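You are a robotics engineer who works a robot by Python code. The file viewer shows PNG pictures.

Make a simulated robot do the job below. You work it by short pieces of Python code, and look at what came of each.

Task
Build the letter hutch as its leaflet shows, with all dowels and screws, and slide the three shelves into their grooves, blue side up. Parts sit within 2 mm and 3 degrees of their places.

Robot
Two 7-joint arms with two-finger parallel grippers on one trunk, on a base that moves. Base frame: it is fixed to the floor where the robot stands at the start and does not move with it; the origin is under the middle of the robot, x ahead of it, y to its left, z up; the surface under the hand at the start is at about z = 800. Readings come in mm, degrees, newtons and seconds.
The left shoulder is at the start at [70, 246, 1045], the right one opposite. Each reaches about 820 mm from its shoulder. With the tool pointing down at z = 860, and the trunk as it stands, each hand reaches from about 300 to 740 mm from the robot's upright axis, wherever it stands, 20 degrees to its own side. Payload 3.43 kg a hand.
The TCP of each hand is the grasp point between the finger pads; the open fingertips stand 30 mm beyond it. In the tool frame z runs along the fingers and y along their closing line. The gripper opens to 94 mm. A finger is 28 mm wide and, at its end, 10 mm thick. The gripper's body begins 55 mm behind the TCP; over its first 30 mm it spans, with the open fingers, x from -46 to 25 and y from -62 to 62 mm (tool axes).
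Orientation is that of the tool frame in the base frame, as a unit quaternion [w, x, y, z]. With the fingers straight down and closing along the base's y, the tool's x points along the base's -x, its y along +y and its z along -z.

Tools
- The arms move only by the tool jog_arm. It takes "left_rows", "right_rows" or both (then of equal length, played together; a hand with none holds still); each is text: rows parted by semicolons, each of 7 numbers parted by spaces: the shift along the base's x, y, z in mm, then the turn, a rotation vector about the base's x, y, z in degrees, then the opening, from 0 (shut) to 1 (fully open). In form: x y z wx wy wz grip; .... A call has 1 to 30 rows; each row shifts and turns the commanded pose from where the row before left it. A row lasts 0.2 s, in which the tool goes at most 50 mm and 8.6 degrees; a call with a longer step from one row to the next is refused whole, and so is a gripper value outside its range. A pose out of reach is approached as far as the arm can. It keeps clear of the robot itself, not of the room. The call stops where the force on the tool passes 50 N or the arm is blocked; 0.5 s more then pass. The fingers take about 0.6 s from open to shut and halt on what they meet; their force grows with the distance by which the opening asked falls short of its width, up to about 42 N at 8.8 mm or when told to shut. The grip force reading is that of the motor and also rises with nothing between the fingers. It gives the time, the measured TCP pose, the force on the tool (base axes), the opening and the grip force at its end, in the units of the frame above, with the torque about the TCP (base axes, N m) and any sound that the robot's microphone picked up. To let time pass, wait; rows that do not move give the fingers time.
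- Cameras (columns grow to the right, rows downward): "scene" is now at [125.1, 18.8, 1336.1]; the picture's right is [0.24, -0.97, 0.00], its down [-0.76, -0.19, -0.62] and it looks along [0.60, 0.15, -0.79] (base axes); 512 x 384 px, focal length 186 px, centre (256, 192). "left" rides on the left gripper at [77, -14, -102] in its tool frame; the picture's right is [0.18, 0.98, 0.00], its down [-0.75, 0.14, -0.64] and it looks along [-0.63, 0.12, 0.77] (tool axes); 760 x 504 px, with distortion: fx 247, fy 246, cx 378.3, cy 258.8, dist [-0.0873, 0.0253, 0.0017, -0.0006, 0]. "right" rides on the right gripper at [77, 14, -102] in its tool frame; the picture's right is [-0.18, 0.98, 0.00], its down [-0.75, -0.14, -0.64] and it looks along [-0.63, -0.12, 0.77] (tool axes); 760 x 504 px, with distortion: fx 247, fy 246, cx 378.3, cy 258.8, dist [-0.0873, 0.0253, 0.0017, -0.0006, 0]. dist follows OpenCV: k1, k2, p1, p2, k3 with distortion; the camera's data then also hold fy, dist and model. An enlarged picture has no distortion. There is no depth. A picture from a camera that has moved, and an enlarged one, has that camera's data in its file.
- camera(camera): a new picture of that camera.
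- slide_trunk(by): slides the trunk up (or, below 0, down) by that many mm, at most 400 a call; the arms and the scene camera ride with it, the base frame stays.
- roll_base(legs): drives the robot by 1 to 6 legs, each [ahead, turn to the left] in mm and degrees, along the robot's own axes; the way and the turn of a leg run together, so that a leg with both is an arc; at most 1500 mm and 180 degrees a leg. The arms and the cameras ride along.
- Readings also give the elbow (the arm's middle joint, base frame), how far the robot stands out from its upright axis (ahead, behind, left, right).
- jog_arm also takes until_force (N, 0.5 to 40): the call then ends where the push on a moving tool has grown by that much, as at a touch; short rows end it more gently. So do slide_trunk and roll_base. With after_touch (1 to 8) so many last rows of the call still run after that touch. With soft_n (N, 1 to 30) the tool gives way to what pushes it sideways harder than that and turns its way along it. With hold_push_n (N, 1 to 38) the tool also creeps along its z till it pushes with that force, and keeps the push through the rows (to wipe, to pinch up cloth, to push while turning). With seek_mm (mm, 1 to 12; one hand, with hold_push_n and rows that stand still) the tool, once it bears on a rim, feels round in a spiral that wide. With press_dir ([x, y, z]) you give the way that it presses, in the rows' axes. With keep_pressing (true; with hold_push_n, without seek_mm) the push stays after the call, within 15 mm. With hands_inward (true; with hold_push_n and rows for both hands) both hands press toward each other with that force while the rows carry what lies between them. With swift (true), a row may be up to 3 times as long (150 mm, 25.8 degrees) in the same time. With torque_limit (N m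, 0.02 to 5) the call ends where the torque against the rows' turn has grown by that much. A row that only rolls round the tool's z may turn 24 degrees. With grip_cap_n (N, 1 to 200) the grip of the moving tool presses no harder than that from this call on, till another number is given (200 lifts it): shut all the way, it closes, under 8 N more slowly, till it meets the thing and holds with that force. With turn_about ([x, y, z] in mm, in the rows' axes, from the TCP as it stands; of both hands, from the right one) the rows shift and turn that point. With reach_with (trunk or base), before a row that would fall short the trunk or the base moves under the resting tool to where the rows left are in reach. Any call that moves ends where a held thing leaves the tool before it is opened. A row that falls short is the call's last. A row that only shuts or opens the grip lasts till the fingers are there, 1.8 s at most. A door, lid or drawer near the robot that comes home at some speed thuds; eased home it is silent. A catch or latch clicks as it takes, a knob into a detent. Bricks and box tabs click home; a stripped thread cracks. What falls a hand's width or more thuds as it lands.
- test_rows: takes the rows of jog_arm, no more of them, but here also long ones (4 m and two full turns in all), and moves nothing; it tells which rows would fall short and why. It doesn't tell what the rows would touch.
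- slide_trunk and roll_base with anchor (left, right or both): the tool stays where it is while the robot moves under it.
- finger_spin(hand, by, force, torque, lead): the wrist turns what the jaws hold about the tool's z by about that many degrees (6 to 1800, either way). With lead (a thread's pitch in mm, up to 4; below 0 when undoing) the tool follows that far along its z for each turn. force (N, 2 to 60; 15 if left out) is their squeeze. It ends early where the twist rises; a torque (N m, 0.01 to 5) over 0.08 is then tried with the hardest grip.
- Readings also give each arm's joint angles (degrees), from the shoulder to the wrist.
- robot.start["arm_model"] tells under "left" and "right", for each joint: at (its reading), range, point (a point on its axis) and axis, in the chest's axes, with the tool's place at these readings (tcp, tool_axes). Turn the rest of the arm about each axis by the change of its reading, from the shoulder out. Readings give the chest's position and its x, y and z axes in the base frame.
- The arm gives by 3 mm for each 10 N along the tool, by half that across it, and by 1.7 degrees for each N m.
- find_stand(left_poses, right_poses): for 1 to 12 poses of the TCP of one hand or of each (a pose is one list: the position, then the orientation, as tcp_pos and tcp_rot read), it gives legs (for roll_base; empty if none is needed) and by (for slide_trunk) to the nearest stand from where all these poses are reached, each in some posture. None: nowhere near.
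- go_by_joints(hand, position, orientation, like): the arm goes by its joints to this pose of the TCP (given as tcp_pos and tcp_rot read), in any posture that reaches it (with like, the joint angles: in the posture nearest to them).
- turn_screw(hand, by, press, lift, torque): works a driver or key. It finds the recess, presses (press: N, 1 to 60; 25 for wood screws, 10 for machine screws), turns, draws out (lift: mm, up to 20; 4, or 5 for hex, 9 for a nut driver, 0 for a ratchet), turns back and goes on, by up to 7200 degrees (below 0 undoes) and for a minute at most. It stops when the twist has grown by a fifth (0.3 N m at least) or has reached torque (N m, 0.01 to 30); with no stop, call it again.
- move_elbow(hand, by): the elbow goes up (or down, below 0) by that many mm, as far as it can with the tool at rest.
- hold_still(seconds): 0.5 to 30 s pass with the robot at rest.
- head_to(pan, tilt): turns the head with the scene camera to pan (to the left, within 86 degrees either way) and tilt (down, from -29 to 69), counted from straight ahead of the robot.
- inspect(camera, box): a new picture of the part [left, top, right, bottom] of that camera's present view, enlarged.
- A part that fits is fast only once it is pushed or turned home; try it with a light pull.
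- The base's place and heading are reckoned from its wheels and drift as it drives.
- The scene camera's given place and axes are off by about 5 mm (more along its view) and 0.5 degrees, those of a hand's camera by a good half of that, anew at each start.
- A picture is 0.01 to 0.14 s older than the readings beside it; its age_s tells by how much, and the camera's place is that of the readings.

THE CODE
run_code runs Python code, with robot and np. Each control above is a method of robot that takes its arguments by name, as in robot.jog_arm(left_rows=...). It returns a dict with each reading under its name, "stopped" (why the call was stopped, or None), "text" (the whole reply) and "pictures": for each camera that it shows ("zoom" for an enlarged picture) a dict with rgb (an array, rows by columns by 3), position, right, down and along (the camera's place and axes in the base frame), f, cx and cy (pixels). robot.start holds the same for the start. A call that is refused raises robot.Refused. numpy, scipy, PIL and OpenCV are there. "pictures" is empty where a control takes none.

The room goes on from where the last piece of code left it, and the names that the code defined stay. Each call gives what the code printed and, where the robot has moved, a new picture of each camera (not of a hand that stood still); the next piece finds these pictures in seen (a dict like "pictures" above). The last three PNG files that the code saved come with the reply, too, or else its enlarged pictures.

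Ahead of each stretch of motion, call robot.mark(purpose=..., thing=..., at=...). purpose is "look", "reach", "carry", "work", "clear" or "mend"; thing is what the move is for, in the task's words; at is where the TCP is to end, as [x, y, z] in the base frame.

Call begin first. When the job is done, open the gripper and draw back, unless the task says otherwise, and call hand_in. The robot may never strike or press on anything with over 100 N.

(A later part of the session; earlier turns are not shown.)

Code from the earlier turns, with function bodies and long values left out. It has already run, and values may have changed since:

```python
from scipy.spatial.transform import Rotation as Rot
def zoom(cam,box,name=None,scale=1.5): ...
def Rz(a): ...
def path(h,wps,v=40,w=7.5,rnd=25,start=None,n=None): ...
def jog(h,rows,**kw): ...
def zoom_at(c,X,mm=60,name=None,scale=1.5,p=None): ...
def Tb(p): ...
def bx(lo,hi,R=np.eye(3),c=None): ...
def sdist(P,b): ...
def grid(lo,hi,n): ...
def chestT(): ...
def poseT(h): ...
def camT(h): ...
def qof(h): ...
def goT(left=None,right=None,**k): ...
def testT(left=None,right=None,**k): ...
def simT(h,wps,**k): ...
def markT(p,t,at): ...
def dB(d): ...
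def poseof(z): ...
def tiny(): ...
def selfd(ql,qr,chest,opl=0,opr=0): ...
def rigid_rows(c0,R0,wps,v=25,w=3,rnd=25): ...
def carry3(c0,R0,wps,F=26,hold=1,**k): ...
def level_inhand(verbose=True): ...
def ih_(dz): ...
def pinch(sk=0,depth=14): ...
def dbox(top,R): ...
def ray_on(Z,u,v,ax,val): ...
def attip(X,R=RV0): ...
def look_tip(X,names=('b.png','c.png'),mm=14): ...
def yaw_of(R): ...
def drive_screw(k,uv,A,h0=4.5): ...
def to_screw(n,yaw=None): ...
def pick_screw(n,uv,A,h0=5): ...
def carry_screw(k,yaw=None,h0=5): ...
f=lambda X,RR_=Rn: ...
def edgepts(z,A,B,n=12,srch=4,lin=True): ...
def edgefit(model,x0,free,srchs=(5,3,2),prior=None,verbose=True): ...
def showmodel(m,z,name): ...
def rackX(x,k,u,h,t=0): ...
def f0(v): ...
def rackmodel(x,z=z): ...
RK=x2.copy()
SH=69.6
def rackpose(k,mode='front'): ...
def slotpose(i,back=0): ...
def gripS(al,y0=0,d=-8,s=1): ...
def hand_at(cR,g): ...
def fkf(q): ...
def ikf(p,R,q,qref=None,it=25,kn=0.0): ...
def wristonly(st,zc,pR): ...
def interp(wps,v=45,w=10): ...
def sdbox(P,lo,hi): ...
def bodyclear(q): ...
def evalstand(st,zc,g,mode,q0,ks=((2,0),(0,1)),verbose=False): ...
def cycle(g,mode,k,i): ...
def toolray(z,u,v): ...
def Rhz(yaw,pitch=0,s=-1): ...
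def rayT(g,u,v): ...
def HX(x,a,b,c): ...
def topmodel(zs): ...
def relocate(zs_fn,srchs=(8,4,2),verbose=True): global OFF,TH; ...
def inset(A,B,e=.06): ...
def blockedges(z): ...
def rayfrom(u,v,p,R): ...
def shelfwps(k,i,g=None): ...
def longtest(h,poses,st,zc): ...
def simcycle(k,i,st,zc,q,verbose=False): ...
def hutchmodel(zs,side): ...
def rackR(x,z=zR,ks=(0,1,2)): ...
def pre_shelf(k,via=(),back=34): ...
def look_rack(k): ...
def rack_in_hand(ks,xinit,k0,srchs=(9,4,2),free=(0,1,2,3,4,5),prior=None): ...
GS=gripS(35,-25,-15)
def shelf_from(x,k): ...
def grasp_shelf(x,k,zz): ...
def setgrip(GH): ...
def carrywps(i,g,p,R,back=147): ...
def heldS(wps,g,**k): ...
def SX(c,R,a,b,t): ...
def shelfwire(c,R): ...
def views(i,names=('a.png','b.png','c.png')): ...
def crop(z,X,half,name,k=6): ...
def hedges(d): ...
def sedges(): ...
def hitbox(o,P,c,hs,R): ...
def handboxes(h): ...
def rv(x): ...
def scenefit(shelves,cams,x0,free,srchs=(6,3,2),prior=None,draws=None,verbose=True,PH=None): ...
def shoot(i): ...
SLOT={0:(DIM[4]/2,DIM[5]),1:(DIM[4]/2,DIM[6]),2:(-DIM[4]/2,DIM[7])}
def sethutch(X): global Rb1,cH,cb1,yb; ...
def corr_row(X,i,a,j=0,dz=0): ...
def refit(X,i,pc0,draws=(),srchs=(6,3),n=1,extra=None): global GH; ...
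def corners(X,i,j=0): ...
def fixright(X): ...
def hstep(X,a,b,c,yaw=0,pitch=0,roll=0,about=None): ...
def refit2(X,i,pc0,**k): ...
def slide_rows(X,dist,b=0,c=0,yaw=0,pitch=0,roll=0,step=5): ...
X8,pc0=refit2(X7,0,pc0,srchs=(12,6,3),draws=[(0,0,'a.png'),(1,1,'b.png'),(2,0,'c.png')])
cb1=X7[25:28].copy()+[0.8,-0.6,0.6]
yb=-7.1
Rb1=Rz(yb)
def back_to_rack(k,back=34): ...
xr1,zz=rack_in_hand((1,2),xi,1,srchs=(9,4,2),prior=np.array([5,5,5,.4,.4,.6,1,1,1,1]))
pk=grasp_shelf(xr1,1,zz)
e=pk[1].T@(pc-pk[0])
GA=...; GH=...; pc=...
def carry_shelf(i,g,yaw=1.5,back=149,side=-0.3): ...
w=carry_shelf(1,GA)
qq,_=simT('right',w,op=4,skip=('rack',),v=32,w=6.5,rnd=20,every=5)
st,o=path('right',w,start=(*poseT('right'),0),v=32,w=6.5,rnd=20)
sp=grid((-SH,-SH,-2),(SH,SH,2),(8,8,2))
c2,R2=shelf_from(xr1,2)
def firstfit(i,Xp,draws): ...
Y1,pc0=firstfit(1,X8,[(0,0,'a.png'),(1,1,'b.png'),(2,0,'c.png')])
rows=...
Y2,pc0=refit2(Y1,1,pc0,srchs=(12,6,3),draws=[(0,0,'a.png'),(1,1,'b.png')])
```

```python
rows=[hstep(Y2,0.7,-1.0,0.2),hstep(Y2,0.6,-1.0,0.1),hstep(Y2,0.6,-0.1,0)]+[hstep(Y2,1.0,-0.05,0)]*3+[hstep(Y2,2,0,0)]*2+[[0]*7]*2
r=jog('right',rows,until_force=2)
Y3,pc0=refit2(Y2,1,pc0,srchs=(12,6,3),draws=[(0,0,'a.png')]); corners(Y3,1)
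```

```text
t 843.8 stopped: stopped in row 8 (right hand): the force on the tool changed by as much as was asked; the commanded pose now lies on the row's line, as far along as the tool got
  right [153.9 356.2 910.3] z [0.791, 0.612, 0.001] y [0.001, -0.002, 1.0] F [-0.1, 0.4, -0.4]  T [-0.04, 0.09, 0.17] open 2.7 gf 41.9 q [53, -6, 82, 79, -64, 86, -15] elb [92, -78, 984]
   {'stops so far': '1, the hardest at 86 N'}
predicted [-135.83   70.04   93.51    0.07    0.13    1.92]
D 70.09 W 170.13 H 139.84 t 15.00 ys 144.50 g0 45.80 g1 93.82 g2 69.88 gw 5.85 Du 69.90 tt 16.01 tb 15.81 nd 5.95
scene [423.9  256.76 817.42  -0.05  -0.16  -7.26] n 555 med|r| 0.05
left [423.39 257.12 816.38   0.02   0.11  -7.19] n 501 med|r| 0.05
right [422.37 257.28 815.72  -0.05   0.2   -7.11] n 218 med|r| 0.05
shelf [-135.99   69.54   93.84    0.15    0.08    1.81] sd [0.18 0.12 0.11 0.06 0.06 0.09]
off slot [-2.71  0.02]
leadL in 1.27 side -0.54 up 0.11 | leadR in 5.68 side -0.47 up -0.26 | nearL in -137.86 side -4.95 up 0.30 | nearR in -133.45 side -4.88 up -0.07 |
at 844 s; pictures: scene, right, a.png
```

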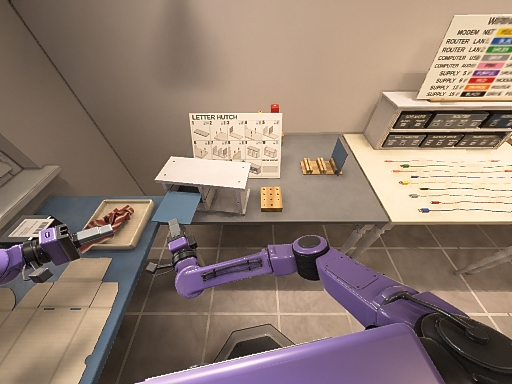

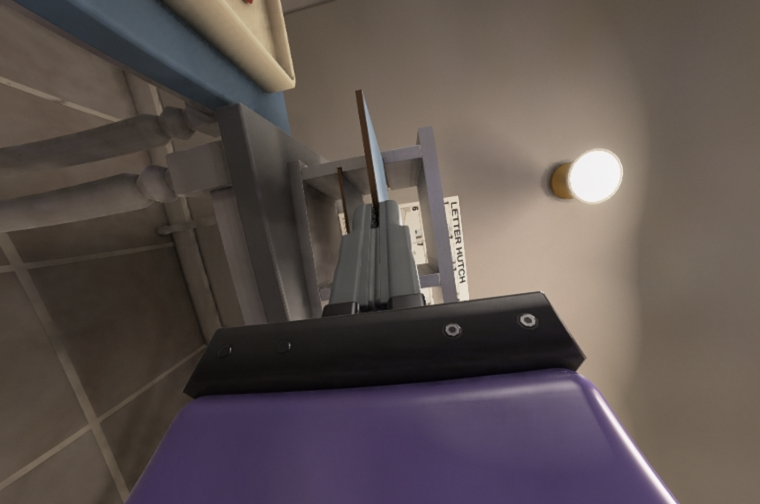

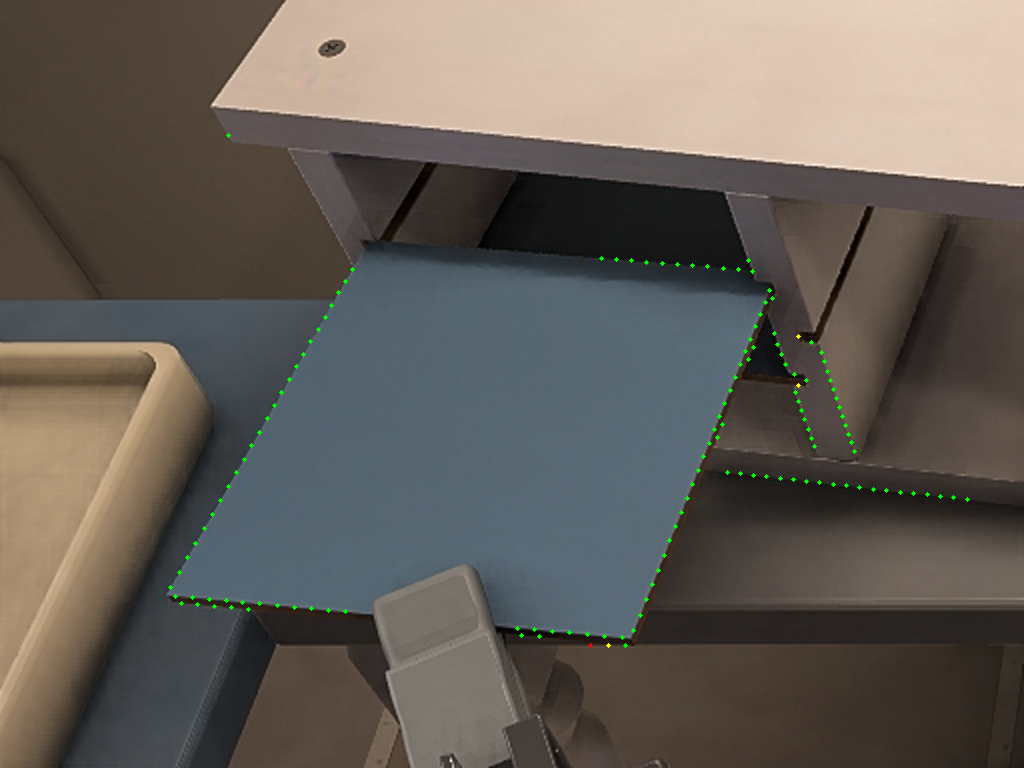

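```python
rows=[hstep(Y3,2,0,0)]*2+[hstep(Y3,3,5.4/5,-0.03,yaw=-1.52/5,pitch=-0.01,roll=-0.02)]*5+[hstep(Y3,5,0,0)]*9+[hstep(Y3,3,0,0)]+[[0]*7]*2
r=jog('right',rows,until_force=3)
Y4,pc0=refit2(Y3,1,pc0,srchs=(12,6,3),draws=[(0,0,'a.png')]); corners(Y4,1)
```

```text
t 845.0 stopped: stopped in row 4 (right hand): the force on the tool changed by as much as was asked; the commanded pose now lies on the row's line, as far along as the tool got
  right [157.4 356.3 910.4] z [0.79, 0.613, -0.001] y [0.003, -0.001, 1.0] F [0.0, 1.1, -1.2]  T [-0.02, 0.11, 0.26] open 2.7 gf 41.8 q [53, -6, 82, 79, -64, 85, -14] elb [92, -76, 984]
   {'stops so far': '1, the hardest at 86 N'}
predicted [-132.99   67.98   92.89    0.17    0.12    1.73]
D 70.09 W 170.13 H 139.84 t 15.00 ys 144.50 g0 45.80 g1 93.82 g2 69.88 gw 5.85 Du 69.90 tt 16.01 tb 15.81 nd 5.95
scene [423.8  256.71 817.51  -0.06  -0.16  -7.24] n 547 med|r| 0.06
left [423.75 257.42 817.52   0.01   0.    -7.04] n 494 med|r| 0.05
right [421.44 256.37 815.06   0.02   0.29  -7.69] n 201 med|r| 0.07
shelf [-133.2    69.4    93.24    0.04    0.04    2.01] sd [0.18 0.12 0.11 0.06 0.06 0.1 ]
off slot [-2.85 -0.58]
leadL in 3.82 side -0.46 up -0.58 | leadR in 8.70 side -0.37 up -0.67 | nearL in -135.29 side -5.34 up -0.49 | nearR in -130.41 side -5.25 up -0.59 |
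at 845 s; pictures: scene, a.png
```

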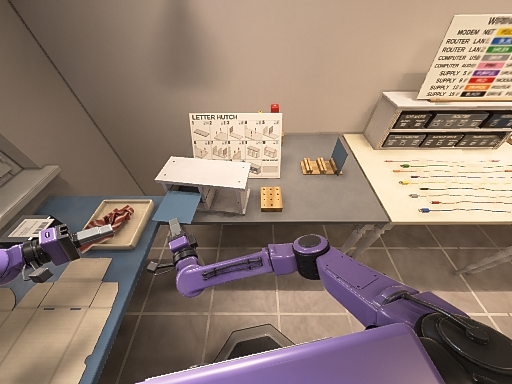

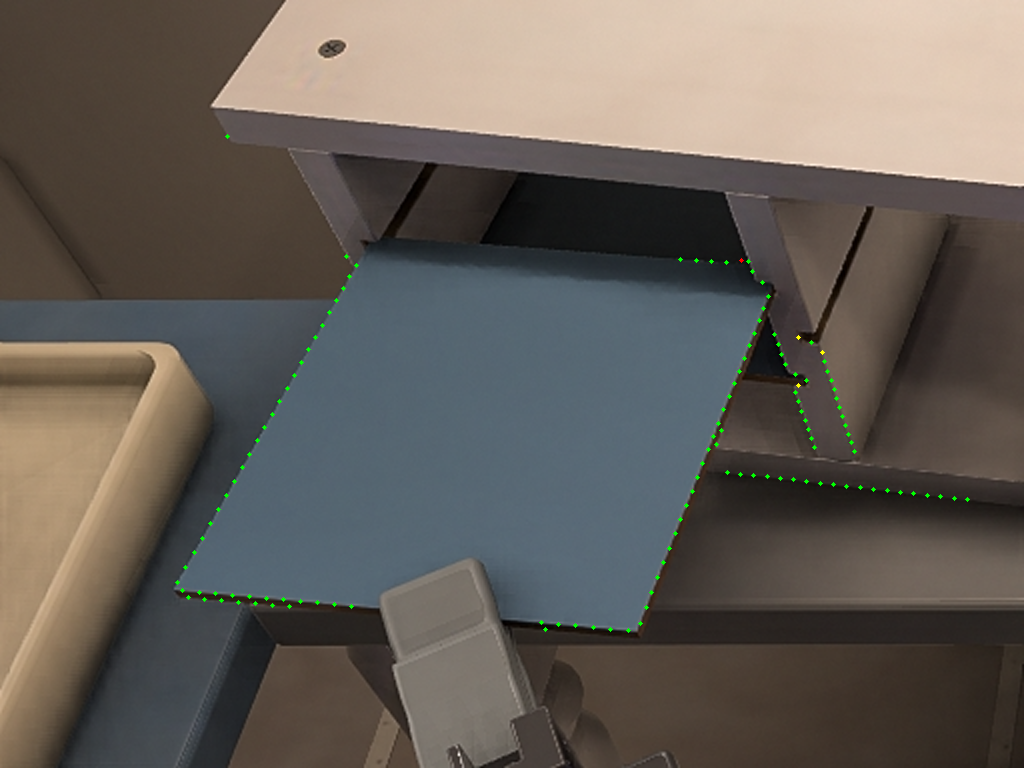

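```python
rows=[hstep(Y4,0.5,1.3,0.2)]+[hstep(Y4,2.5,4.7/5,0.02,yaw=-1.57/5)]*5+[hstep(Y4,4,0,0)]*4+[[0]*7]*2
r=jog('right',rows,until_force=4)
Y5,pc0=refit2(Y4,1,pc0,srchs=(12,6,3),draws=[(0,0,'a.png')]); corners(Y5,1)
```

```text
t 847.5 stopped: None
  right [187.  363.4 910.7] z [0.812, 0.584, -0.007] y [0.008, 0.001, 1.0] F [-0.8, -0.9, -0.3] [-0.11, 0.43, -0.7] T [-0.03, 0.05, -0.02] open 2.7 gf 41.9 q [54, -7, 83, 74, -61, 83, -12] elb [94, -71, 989]
   {'stops so far': '1, the hardest at 86 N'}
predicted [-101.06   73.26   93.57   -0.04    0.26   -0.03]
D 70.09 W 170.13 H 139.84 t 15.00 ys 144.50 g0 45.80 g1 93.82 g2 69.88 gw 5.85 Du 69.90 tt 16.01 tb 15.81 nd 5.95
scene [423.83 256.65 817.56  -0.07  -0.18  -7.24] n 526 med|r| 0.06
left [423.77 257.51 817.48   0.     0.01  -7.05] n 428 med|r| 0.06
right [423.22 256.81 815.19   0.06   0.17  -7.25] n 194 med|r| 0.05
shelf [-101.63   72.07   93.85    0.01    0.27   -0.12] sd [0.18 0.13 0.1  0.06 0.07 0.11]
off slot [-0.18  0.03]
leadL in 38.02 side -0.34 up -0.29 | leadR in 37.72 side -0.33 up -0.31 | nearL in -101.18 side -0.03 up 0.37 | nearR in -101.48 side -0.03 up 0.36 |
at 848 s; pictures: scene, right, a.png
```

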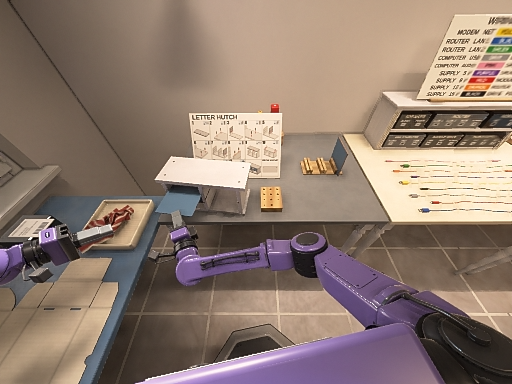

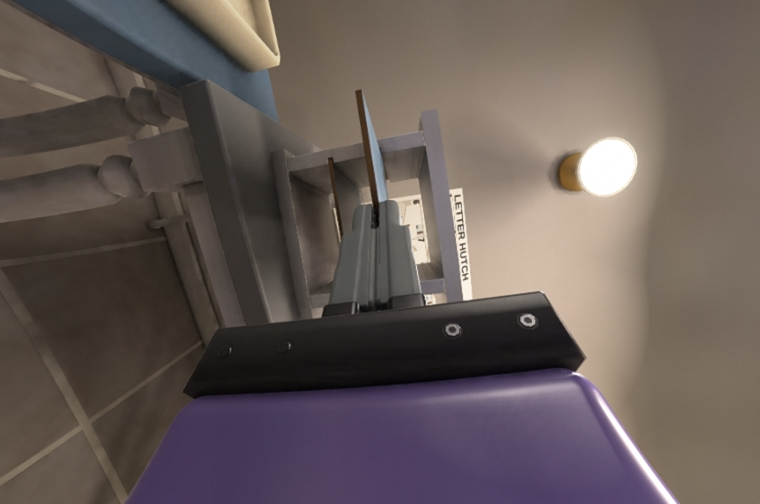

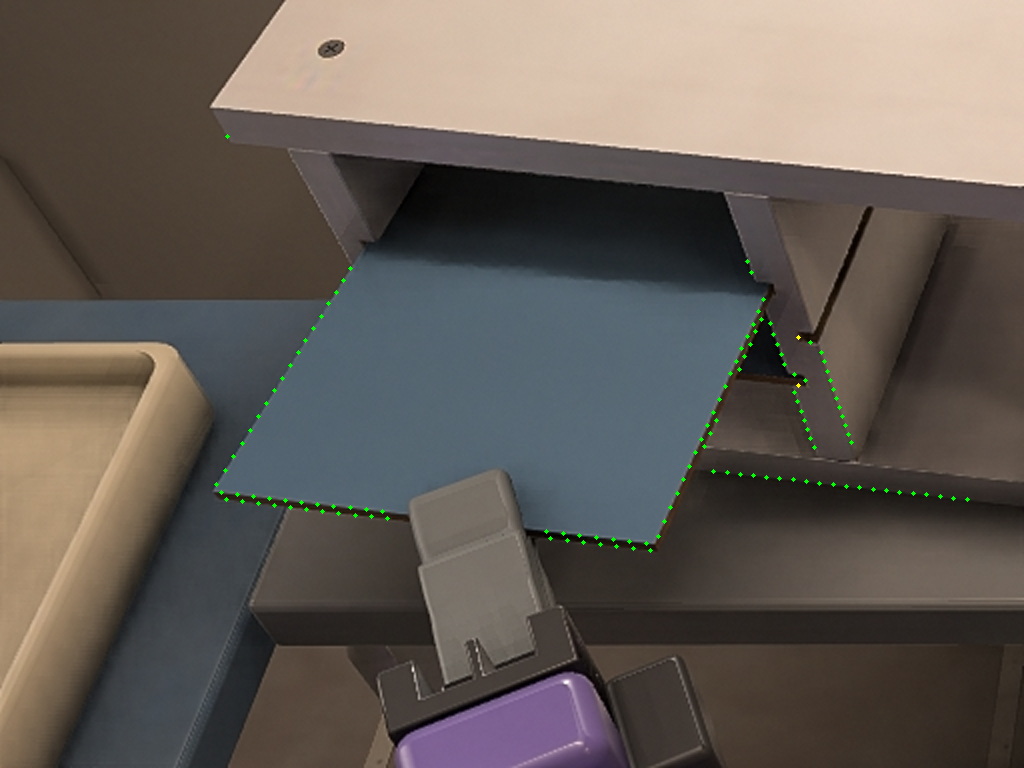

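```python
r=jog('right',slide_rows(Y5,101.4,b=0.4,c=-0.6,pitch=-0.2,yaw=0.1),until_force=4)
Y6,pc0=refit2(Y5,1,pc0,srchs=(12,6,3),draws=[(0,0,'a.png'),(1,1,'b.png'),(2,0,'c.png')]); corners(Y6,1)
```

```text
t 852.7 stopped: None
  right [289.5 364.5 909.9] z [0.812, 0.584, -0.001] y [-0.001, 0.002, 1.0] F [0.0, -0.5, -1.3] [-0.14, -0.08, -0.87] T [-0.01, 0.06, 0.0] open 2.7 gf 41.6 q [59, -7, 86, 59, -55, 65, 1] elb [108, -66, 1012]
   {'stops so far': '1, the hardest at 86 N'}
predicted [-0.27 72.15 94.16 -0.01 -0.24 -0.14]
D 70.09 W 170.13 H 139.84 t 15.00 ys 144.50 g0 45.80 g1 93.82 g2 69.88 gw 5.85 Du 69.90 tt 16.01 tb 15.81 nd 5.95
scene [423.87 256.72 817.51  -0.03  -0.15  -7.19] n 480 med|r| 0.07
left [423.82 257.39 817.49  -0.01  -0.02  -7.05] n 286 med|r| 0.05
right [423.37 257.31 816.19   0.14  -0.26  -7.28] n 97 med|r| 0.04
shelf [ 0.52 72.15 93.54 -0.02 -0.06 -0.36] sd [0.32 3.   0.18 0.27 0.13 0.34]
off slot [-0.1  -0.28]
leadL in 140.46 side -0.55 up -0.23 | leadR in 139.57 side -0.54 up -0.18 | nearL in 1.26 side 0.34 up -0.37 | nearR in 0.38 side 0.34 up -0.33 |
at 853 s; pictures: scene, right, a.png, b.png, c.png
```

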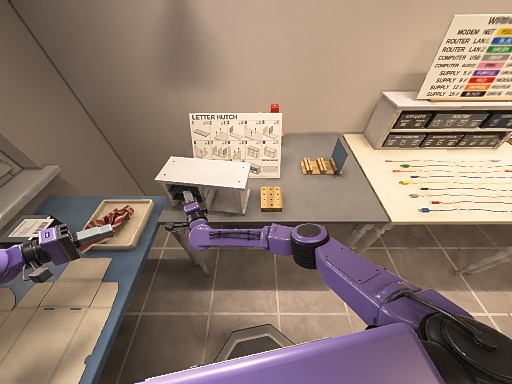

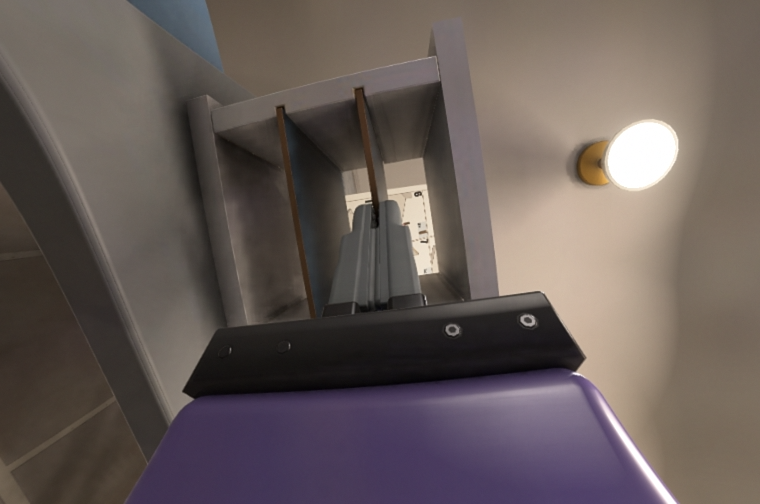

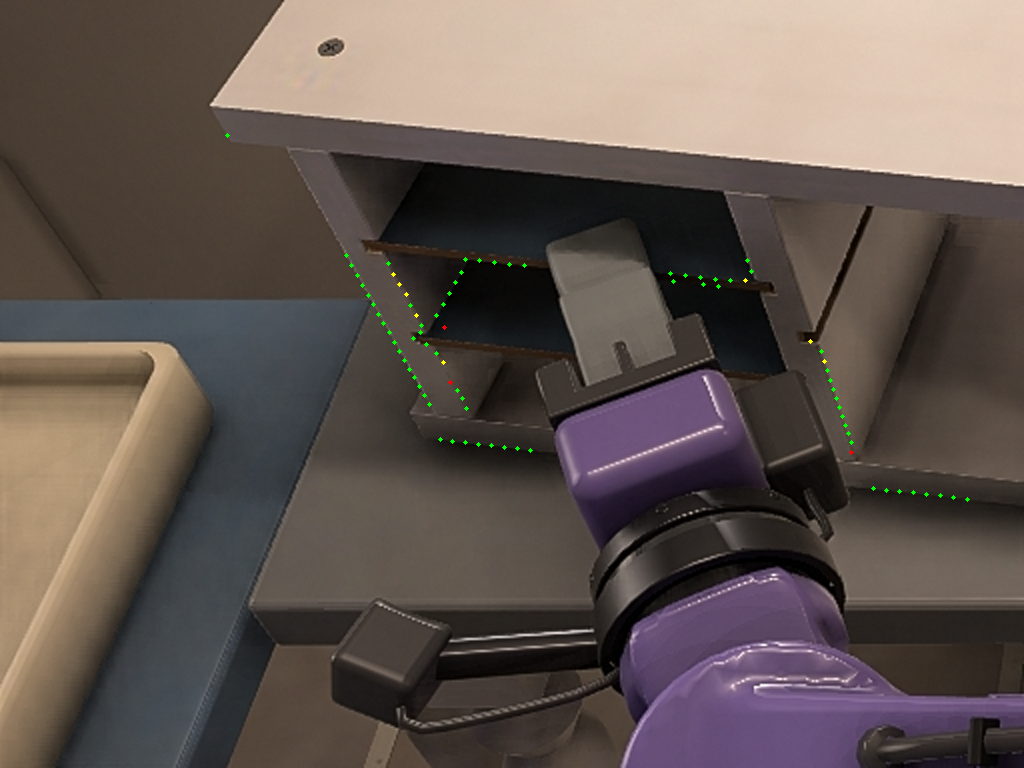

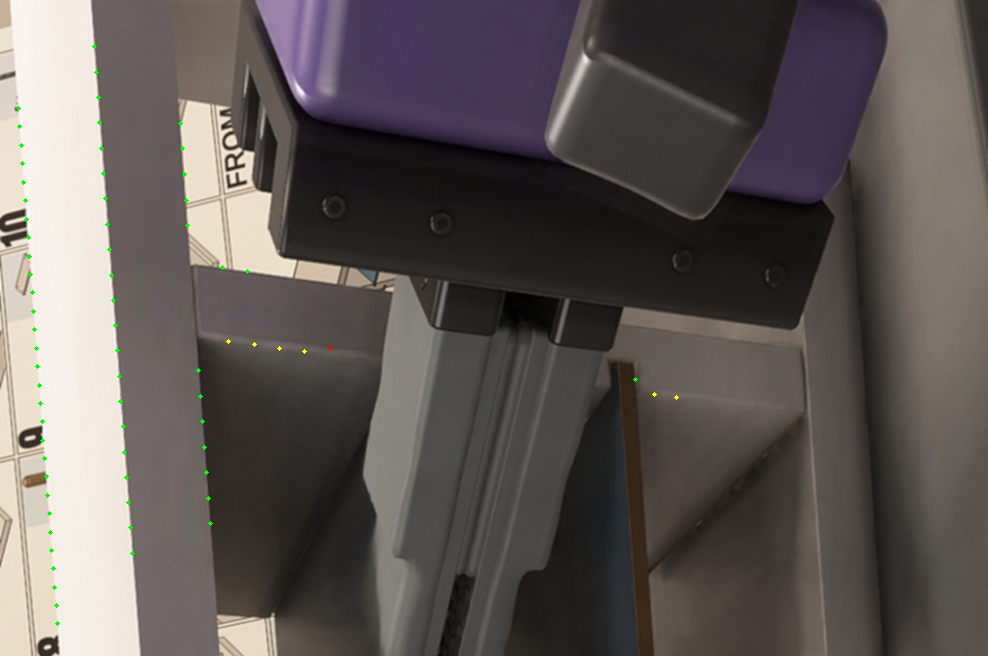

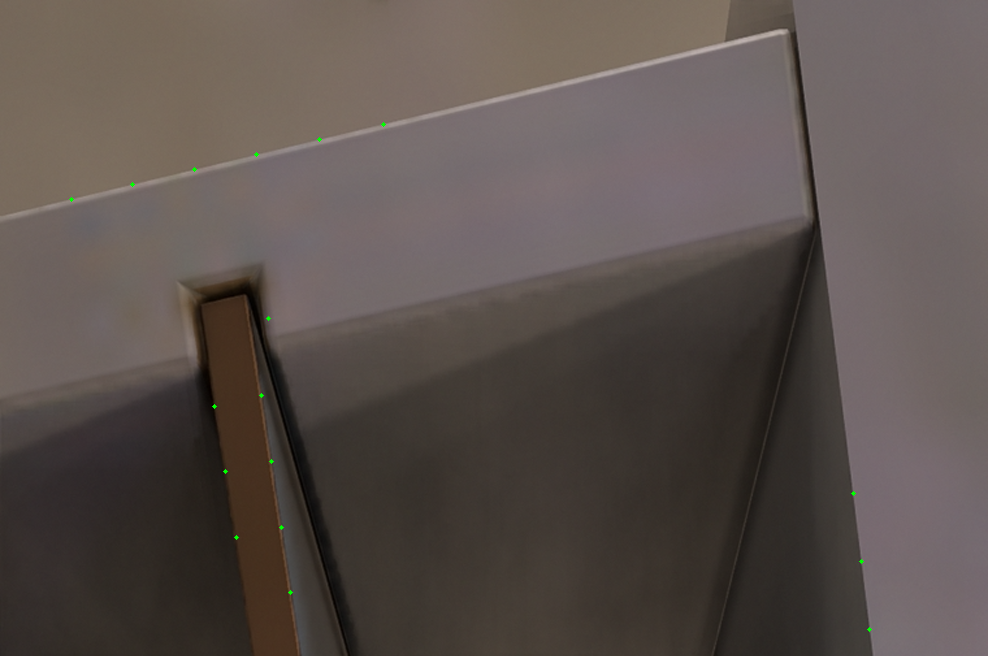

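```python
op=[0,0,0,0,0,0,0.16]
markT('clear','shelf',poseT('right')[0]-Rb1[:,0]*45)
r=jog('right',[op,op])
RK[:6]=xr1[:6]; RK[3:5]=0
wps=back_to_rack(2); p,R=poseT('right'); wps[0]=(p-Rb1[:,0]*40-Rb1[:,1]*14,R,0.16)
pk=hand_at(rackpose(2),GS); full=wps+[(*pk,0.2),(pk[0]+[-10,0,36],pk[1],0.2)]
simT('right',full,op=20,skip=('rack',),v=38,w=7,every=2); print(testT(right=full,v=38,w=7)); tiny()
```

```text
t 853.5 stopped: None
  right [289.  364.3 910.9] z [0.812, 0.584, -0.001] y [-0.001, 0.002, 1.0] F [-0.4, -0.9, 0.6] [-0.02, 0.26, -0.4] T [-0.02, -0.01, -0.01] open 14.8 gf 0.1 q [59, -7, 86, 59, -55, 65, 1] elb [108, -66, 1012]
   {'stops so far': '1, the hardest at 86 N'}
0 [332. 313. 910.] [ 59  -7  85  61 -56  67   0] e0.0 sw107 [(12, 'fing', 'hutch'), (48, 'body', 'hutch'), (48, 'body', 'table')]
2 [284. 270. 910.] [ 57   4  83  81 -60  79  -9] e0.0 sw108 [(53, 'fing', 'hutch'), (76, 'body', 'table'), (84, 'fing', 'table')]
4 [263. 199. 911.] [ 57  18  81 100 -62  84 -15] e0.0 sw107 [(65, 'fing', 'hutch'), (91, 'fing', 'table'), (96, 'body', 'table')]
6 [254. 125. 912.] [ 59  33  78 114 -60  84 -20] e0.0 sw103 [(65, 'fing', 'hutch'), (97, 'fing', 'table'), (108, 'body', 'table')]
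8 [245.  51. 914.] [ 61  48  75 126 -59  80 -22] e0.0 sw98 [(87, 'fing', 'hutch'), (104, 'fing', 'table'), (113, 'fing', 'block')]
10 [259. -20. 918.] [ 66  63  73 132 -52  69 -23] e0.0 sw90 [(100, 'fing', 'table'), (105, 'fing', 'block'), (116, 'fing', 'hutch')]
12 [292. -86. 922.] [ 72  76  72 132 -40  52 -29] e0.0 sw84 [(93, 'fing', 'block'), (93, 'fing', 'table'), (107, 'body', 'table')]
14 [ 325. -153.  927.] [ 77  84  73 128 -25  38 -41] e0.0 sw80 [(96, 'fing', 'table'), (97, 'body', 'table'), (125, 'fing', 'block')]
16 [ 358. -220.  931.] [ 80  89  74 121  -4  28 -63] e0.0 sw79 [(101, 'body', 'table'), (102, 'fing', 'table'), (122, 'cam', 'table')]
18 [ 397. -281.  935.] [ 83  89  75 111  21  24 -94] e0.0 sw79 [(105, 'cam', 'table'), (109, 'fing', 'table'), (116, 'body', 'table')]
20 [ 458. -320.  937.] [  89   80   73   95   36   27 -120] e0.0 sw78 [(100, 'cam', 'table'), (114, 'fing', 'table'), (133, 'body', 'table')]
22 [ 518. -349.  926.] [  90   68   69   77   45   25 -134] e0.0 sw74 [(93, 'cam', 'table'), (108, 'fing', 'table'), (136, 'body', 'table')]
24 [ 549. -349.  924.] [  89   61   68   66   57   22 -142] e0.0 sw72 [(91, 'cam', 'table'), (106, 'fing', 'table'), (133, 'body', 'table')]
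25 [ 545. -349.  936.] [  91   62   68   68   56   23 -143] e0.0 sw73 [(103, 'cam', 'table'), (118, 'fing', 'table'), (145, 'body', 'table')]
worst ((12, 'fing', 'hutch'), 0)
every row is in reach
at 854 s; pictures: scene, right, t.png
```

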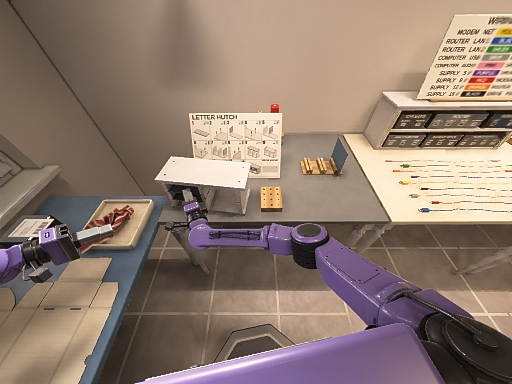

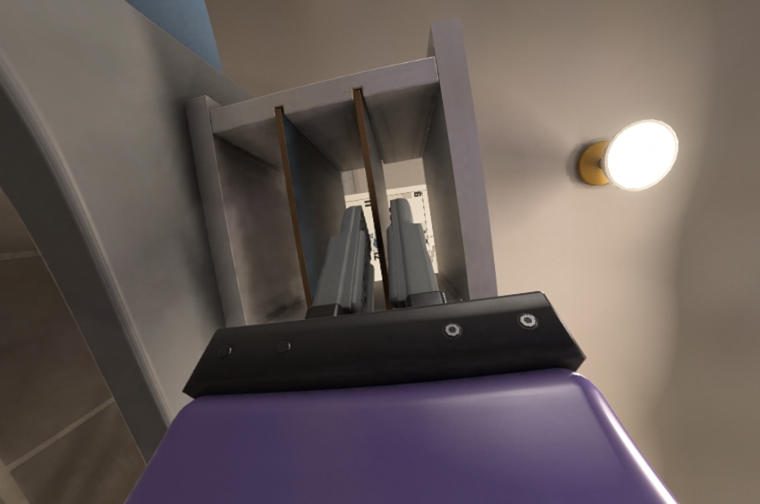

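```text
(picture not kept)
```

```python
markT('reach','shelf',pk[0])
r=goT(right=wps,v=38,w=7,rnd=22,hold=1)
xi=xr1.copy(); xi[3:5]=0
xr2,zz=rack_in_hand((2,),xi,2,srchs=(9,4,2),prior=np.array([1.5,5,2,.3,.15,.3,1,1,1,1]))
z=zoom_at('left',Tb(cb1+Rb1@[-60,30,70]),100,'b.png',1.2)
```

```text
t 858.7 stopped: None
  right [ 564.9 -265.1  919.6] z [0.808, 0.125, -0.576] y [-0.152, 0.988, 0.002] F [0.2, -0.2, 0.0]  T [0.0, 0.02, 0.01] open 27.8 gf 0.1 q [88, 66, 71, 74, 48, 24, -137] elb [116, -399, 1143]
   {'stops so far': '1, the hardest at 86 N'}
x [569.0, -207.7, 805.79, -0.01, 0.07, 0.56, 139.2, 139.2, 4.0, 70.0] 
sd [0.09, 0.02, 0.06, 0.01, 0.08, 0.01, 0.0, 0.0, 0.0, 0.0] 
res px [0.15, -0.07, 0.04, -0.13, 0.02, -0.05, -0.13, -0.06, -0.0]
at 859 s; pictures: scene, right, a.png, b.png
```

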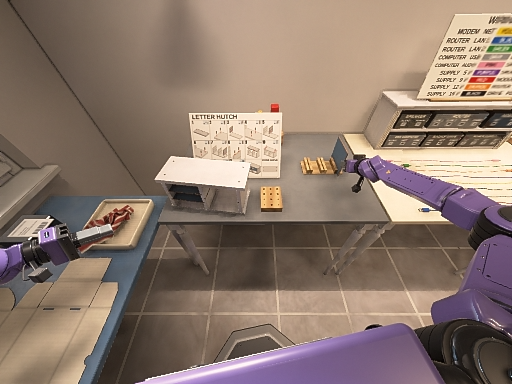

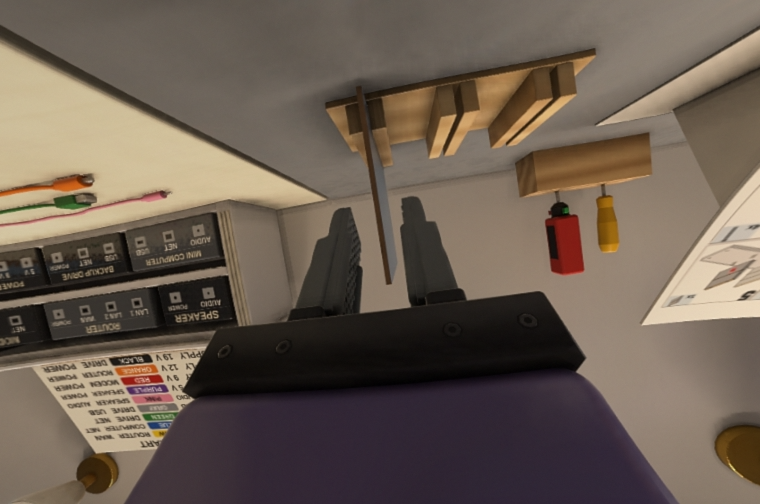

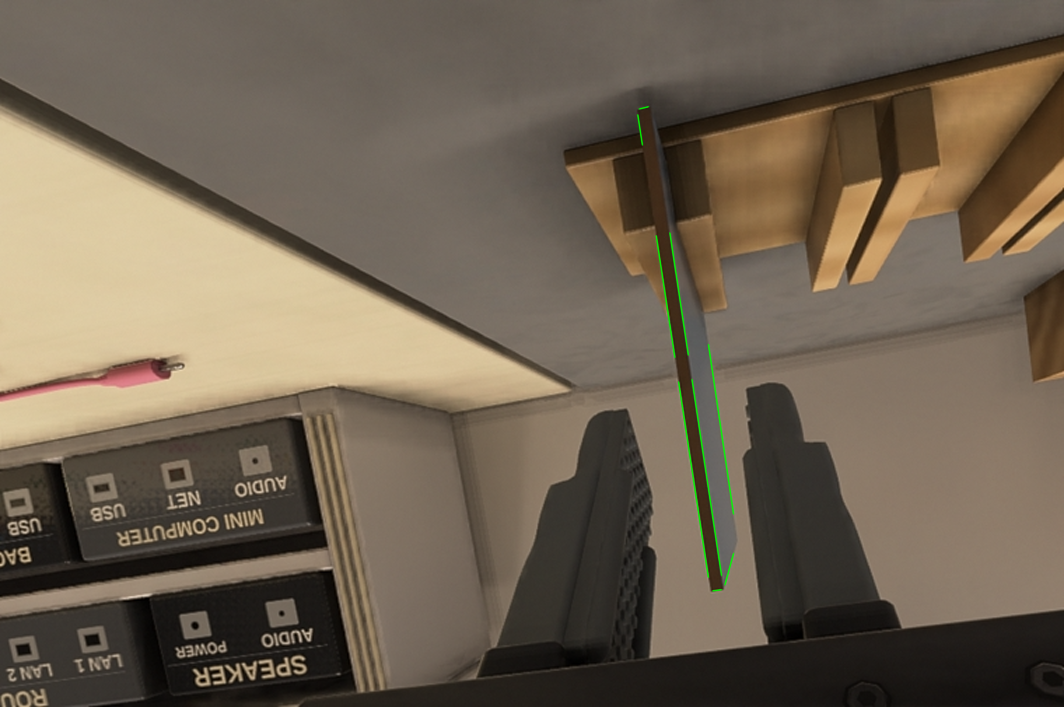

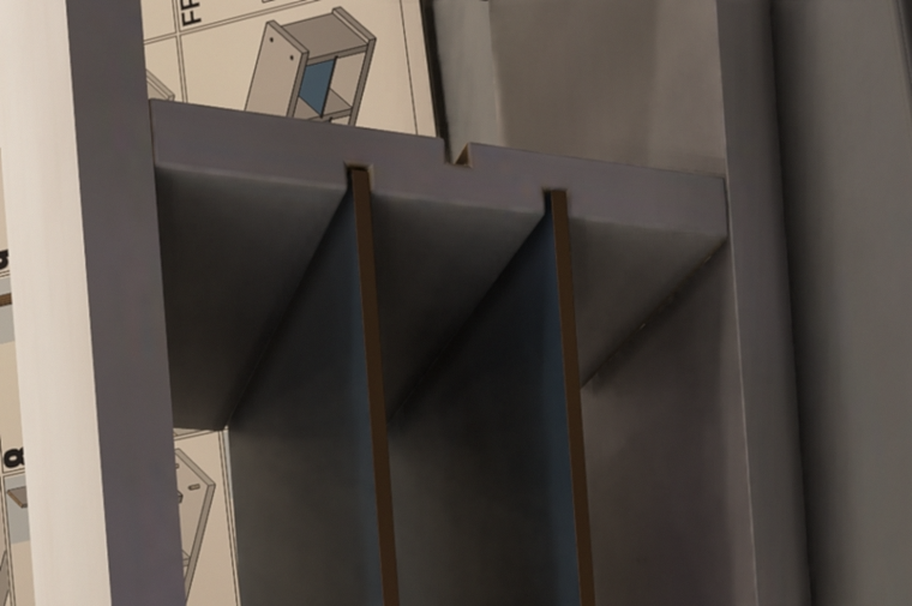

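```python
pk=grasp_shelf(xr2,2,zz)
pc,Rc=camT('right'); e=pk[1].T@(pc-pk[0]); print((GS[1]@e))
if abs(e[1])<2.5 and (GS[1]@e)[0]<1.2:
    d=dB(-pk[1][:,1]*e[1]) if abs(e[1])>0.7 else np.zeros(3)
    r=jog('right',[[*d,0,0,0,0.1],[0]*7,[0]*7,[0]*7])
    pc,Rc=camT('right'); cS,RS=shelf_from(xr2,2); GH=(Rc.T@(cS-pc),Rc.T@RS); GA=setgrip(GH); print(GH[0],GA[0])
z=zoom('right',[300,160,460,330],'a.png',1.2)
```

```text
t 860.5 stopped: None
  right [ 593.5 -265.2  902. ] z [0.811, 0.128, -0.571] y [-0.154, 0.988, 0.003] F [0.8, -0.6, 0.6]  T [0.04, 0.02, 0.0] open 18.9 gf 0.1 q [82, 59, 74, 61, 58, 19, -144] elb [139, -368, 1132]
   {'stops so far': '1, the hardest at 86 N'}
err in tool [ 0.67 -0.58 -0.51] [-0.09 -0.2   0.14]
[-0.8   0.25 -0.58]
t 861.9 stopped: None
  right [ 593.7 -264.7  901.8] z [0.811, 0.125, -0.571] y [-0.152, 0.988, 0.002] F [0.6, 1.5, 0.0] [-0.13, 0.16, 0.13] T [0.02, 0.0, 0.03] open 3.1 gf 42.4 q [82, 59, 74, 61, 58, 19, -144] elb [132, -367, 1130]
   {'stops so far': '1, the hardest at 86 N'}
[-28.55   0.03  83.96] [-85.23 -24.5    0.  ]
at 862 s; pictures: scene, right, a.png
```

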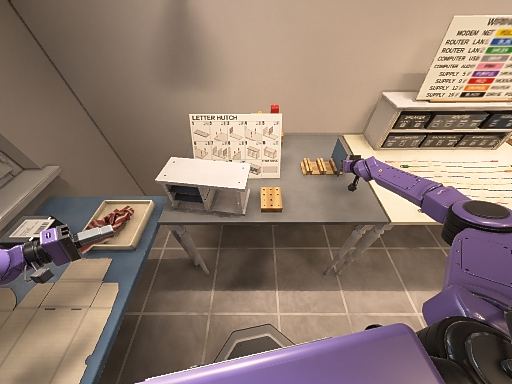

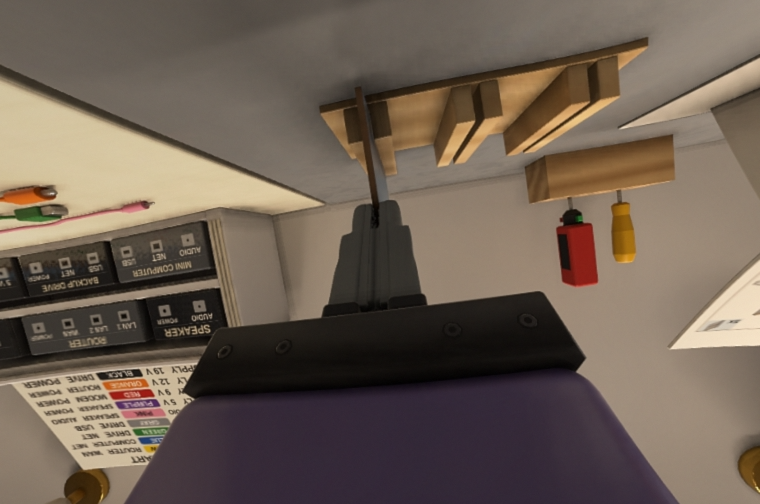

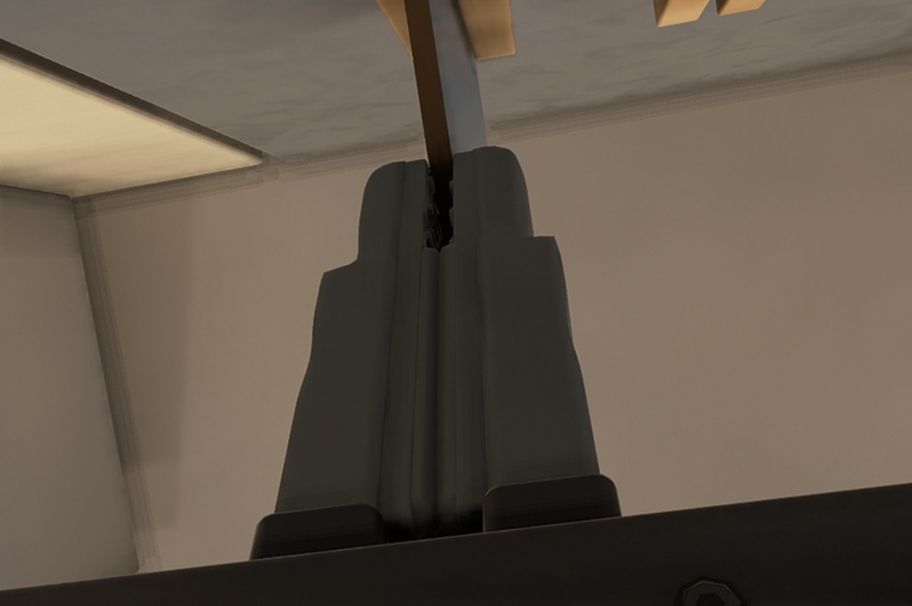

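```python
w=carry_shelf(2,GA,side=-1.0); qq,_=simT('right',w,op=4,skip=('rack',),v=32,w=6.5,rnd=20,every=4)
st,o=path('right',w,start=(*poseT('right'),0),v=32,w=6.5,rnd=20); rails=bx((580,-375,802),(700,-185,830))
cl=[round(float(sdist(p+((sp-GA[0])@GA[1])@R.T,rails).min())) for p,R,_ in o[:12]]; print(cl); assert min(cl[1:])>4
r=goT(right=w,v=32,w=6.5,rnd=20,hold=1)
Z1,pc0=firstfit(2,Y6,[(0,0,'a.png'),(1,0,'b.png'),(2,0,'c.png')])
```

```text
[(14, 'table'), (35, 'table'), (42, 'table'), (44, 'table'), (48, 'table'), (51, 'table'), (52, 'table'), (54, 'table'), (57, 'table'), (60, 'table'), (64, 'table'), (68, 'table'), (57, 'block'), (51, 'block'), (54, 'block'), (56, 'block'), (57, 'block'), (58, 'block'), (37, 'hutch'), (21, 'hutch'), (32, 'hutch'), (35, 'hutch'), (33, 'hutch'), (31, 'hutch'), (26, 'hutch'), (13, 'hutch'), (8, 'hutch')]
0 [ 553. -350.  910.] [  83   59   74   63   57   20 -143] e0.0 sw73 [(76, 'cam', 'table'), (92, 'fing', 'table'), (119, 'body', 'table')]
4 [ 451. -338.  939.] [  83   83   78   94   48   19 -123] e0.0 sw78 [(102, 'cam', 'table'), (117, 'fing', 'table'), (127, 'body', 'table')]
8 [ 362. -258.  931.] [ 84  93  69 116 -13  16 -46] e0.0 sw77 [(95, 'body', 'table'), (106, 'fing', 'table'), (120, 'cam', 'table')]
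12 [ 280. -165.  920.] [ 82  91  57 131 -60  39  -1] e0.0 sw76 [(100, 'fing', 'table'), (107, 'body', 'table'), (144, 'fing', 'block')]
16 [203. -67. 908.] [ 70  72  54 137 -78  75  -2] e0.0 sw82 [(129, 'fing', 'table'), (152, 'body', 'table'), (152, 'fing', 'block')]
20 [135.  35. 896.] [ 52  45  63 131 -92 103 -16] e0.0 sw111 [(178, 'fing', 'table'), (196, 'fing', 'hutch'), (210, 'fing', 'block')]
24 [156. 155. 886.] [ 51  22  71 113 -81 103 -20] e0.0 sw114 [(154, 'fing', 'table'), (166, 'fing', 'hutch'), (190, 'body', 'table')]
26 [177. 186. 886.] [ 53  18  73 106 -75  98 -16] e0.0 sw111 [(135, 'fing', 'table'), (149, 'fing', 'hutch'), (168, 'body', 'table')]
worst ((76, 'cam', 'table'), 0)
[-14, 7, 14, 17, 22, 26, 33, 49, 67, 86, 112, 139]
t 867.9 stopped: None
  right [143.6 214.3 886.3] z [0.793, 0.609, 0.002] y [-0.004, 0.002, 1.0] F [1.4, 0.8, -0.6]  T [-0.03, 0.09, 0.01] open 3.1 gf 42.2 q [58, 17, 68, 108, -74, 102, -15] elb [142, -182, 998]
   {'stops so far': '1, the hardest at 86 N'}
predicted [-148.71  -73.39   70.68   -0.3    -0.15    1.7 ]
D 70.09 W 170.13 H 139.84 t 15.00 ys 144.50 g0 45.80 g1 93.82 g2 69.88 gw 5.85 Du 69.90 tt 16.01 tb 15.81 nd 5.95
scene [424.   256.81 817.36  -0.03  -0.13  -7.2 ] n 588 med|r| 0.09
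left [424.32 257.35 816.03   0.03   0.04  -7.12] n 558 med|r| 0.07
right [421.99 255.71 817.28   0.08   0.02  -7.15] n 292 med|r| 0.06
shelf [-150.49  -72.24   69.5    -0.16    0.04    1.76] sd [0.15 0.11 0.13 0.07 0.06 0.1 ]
leadL in -13.16 side 2.11 up -0.63 | leadR in -8.89 side 2.18 up -0.23 | nearL in -152.29 side -2.15 up -0.53 | nearR in -148.02 side -2.09 up -0.13 |
at 868 s; pictures: scene, right, a.png, b.png, c.png
```

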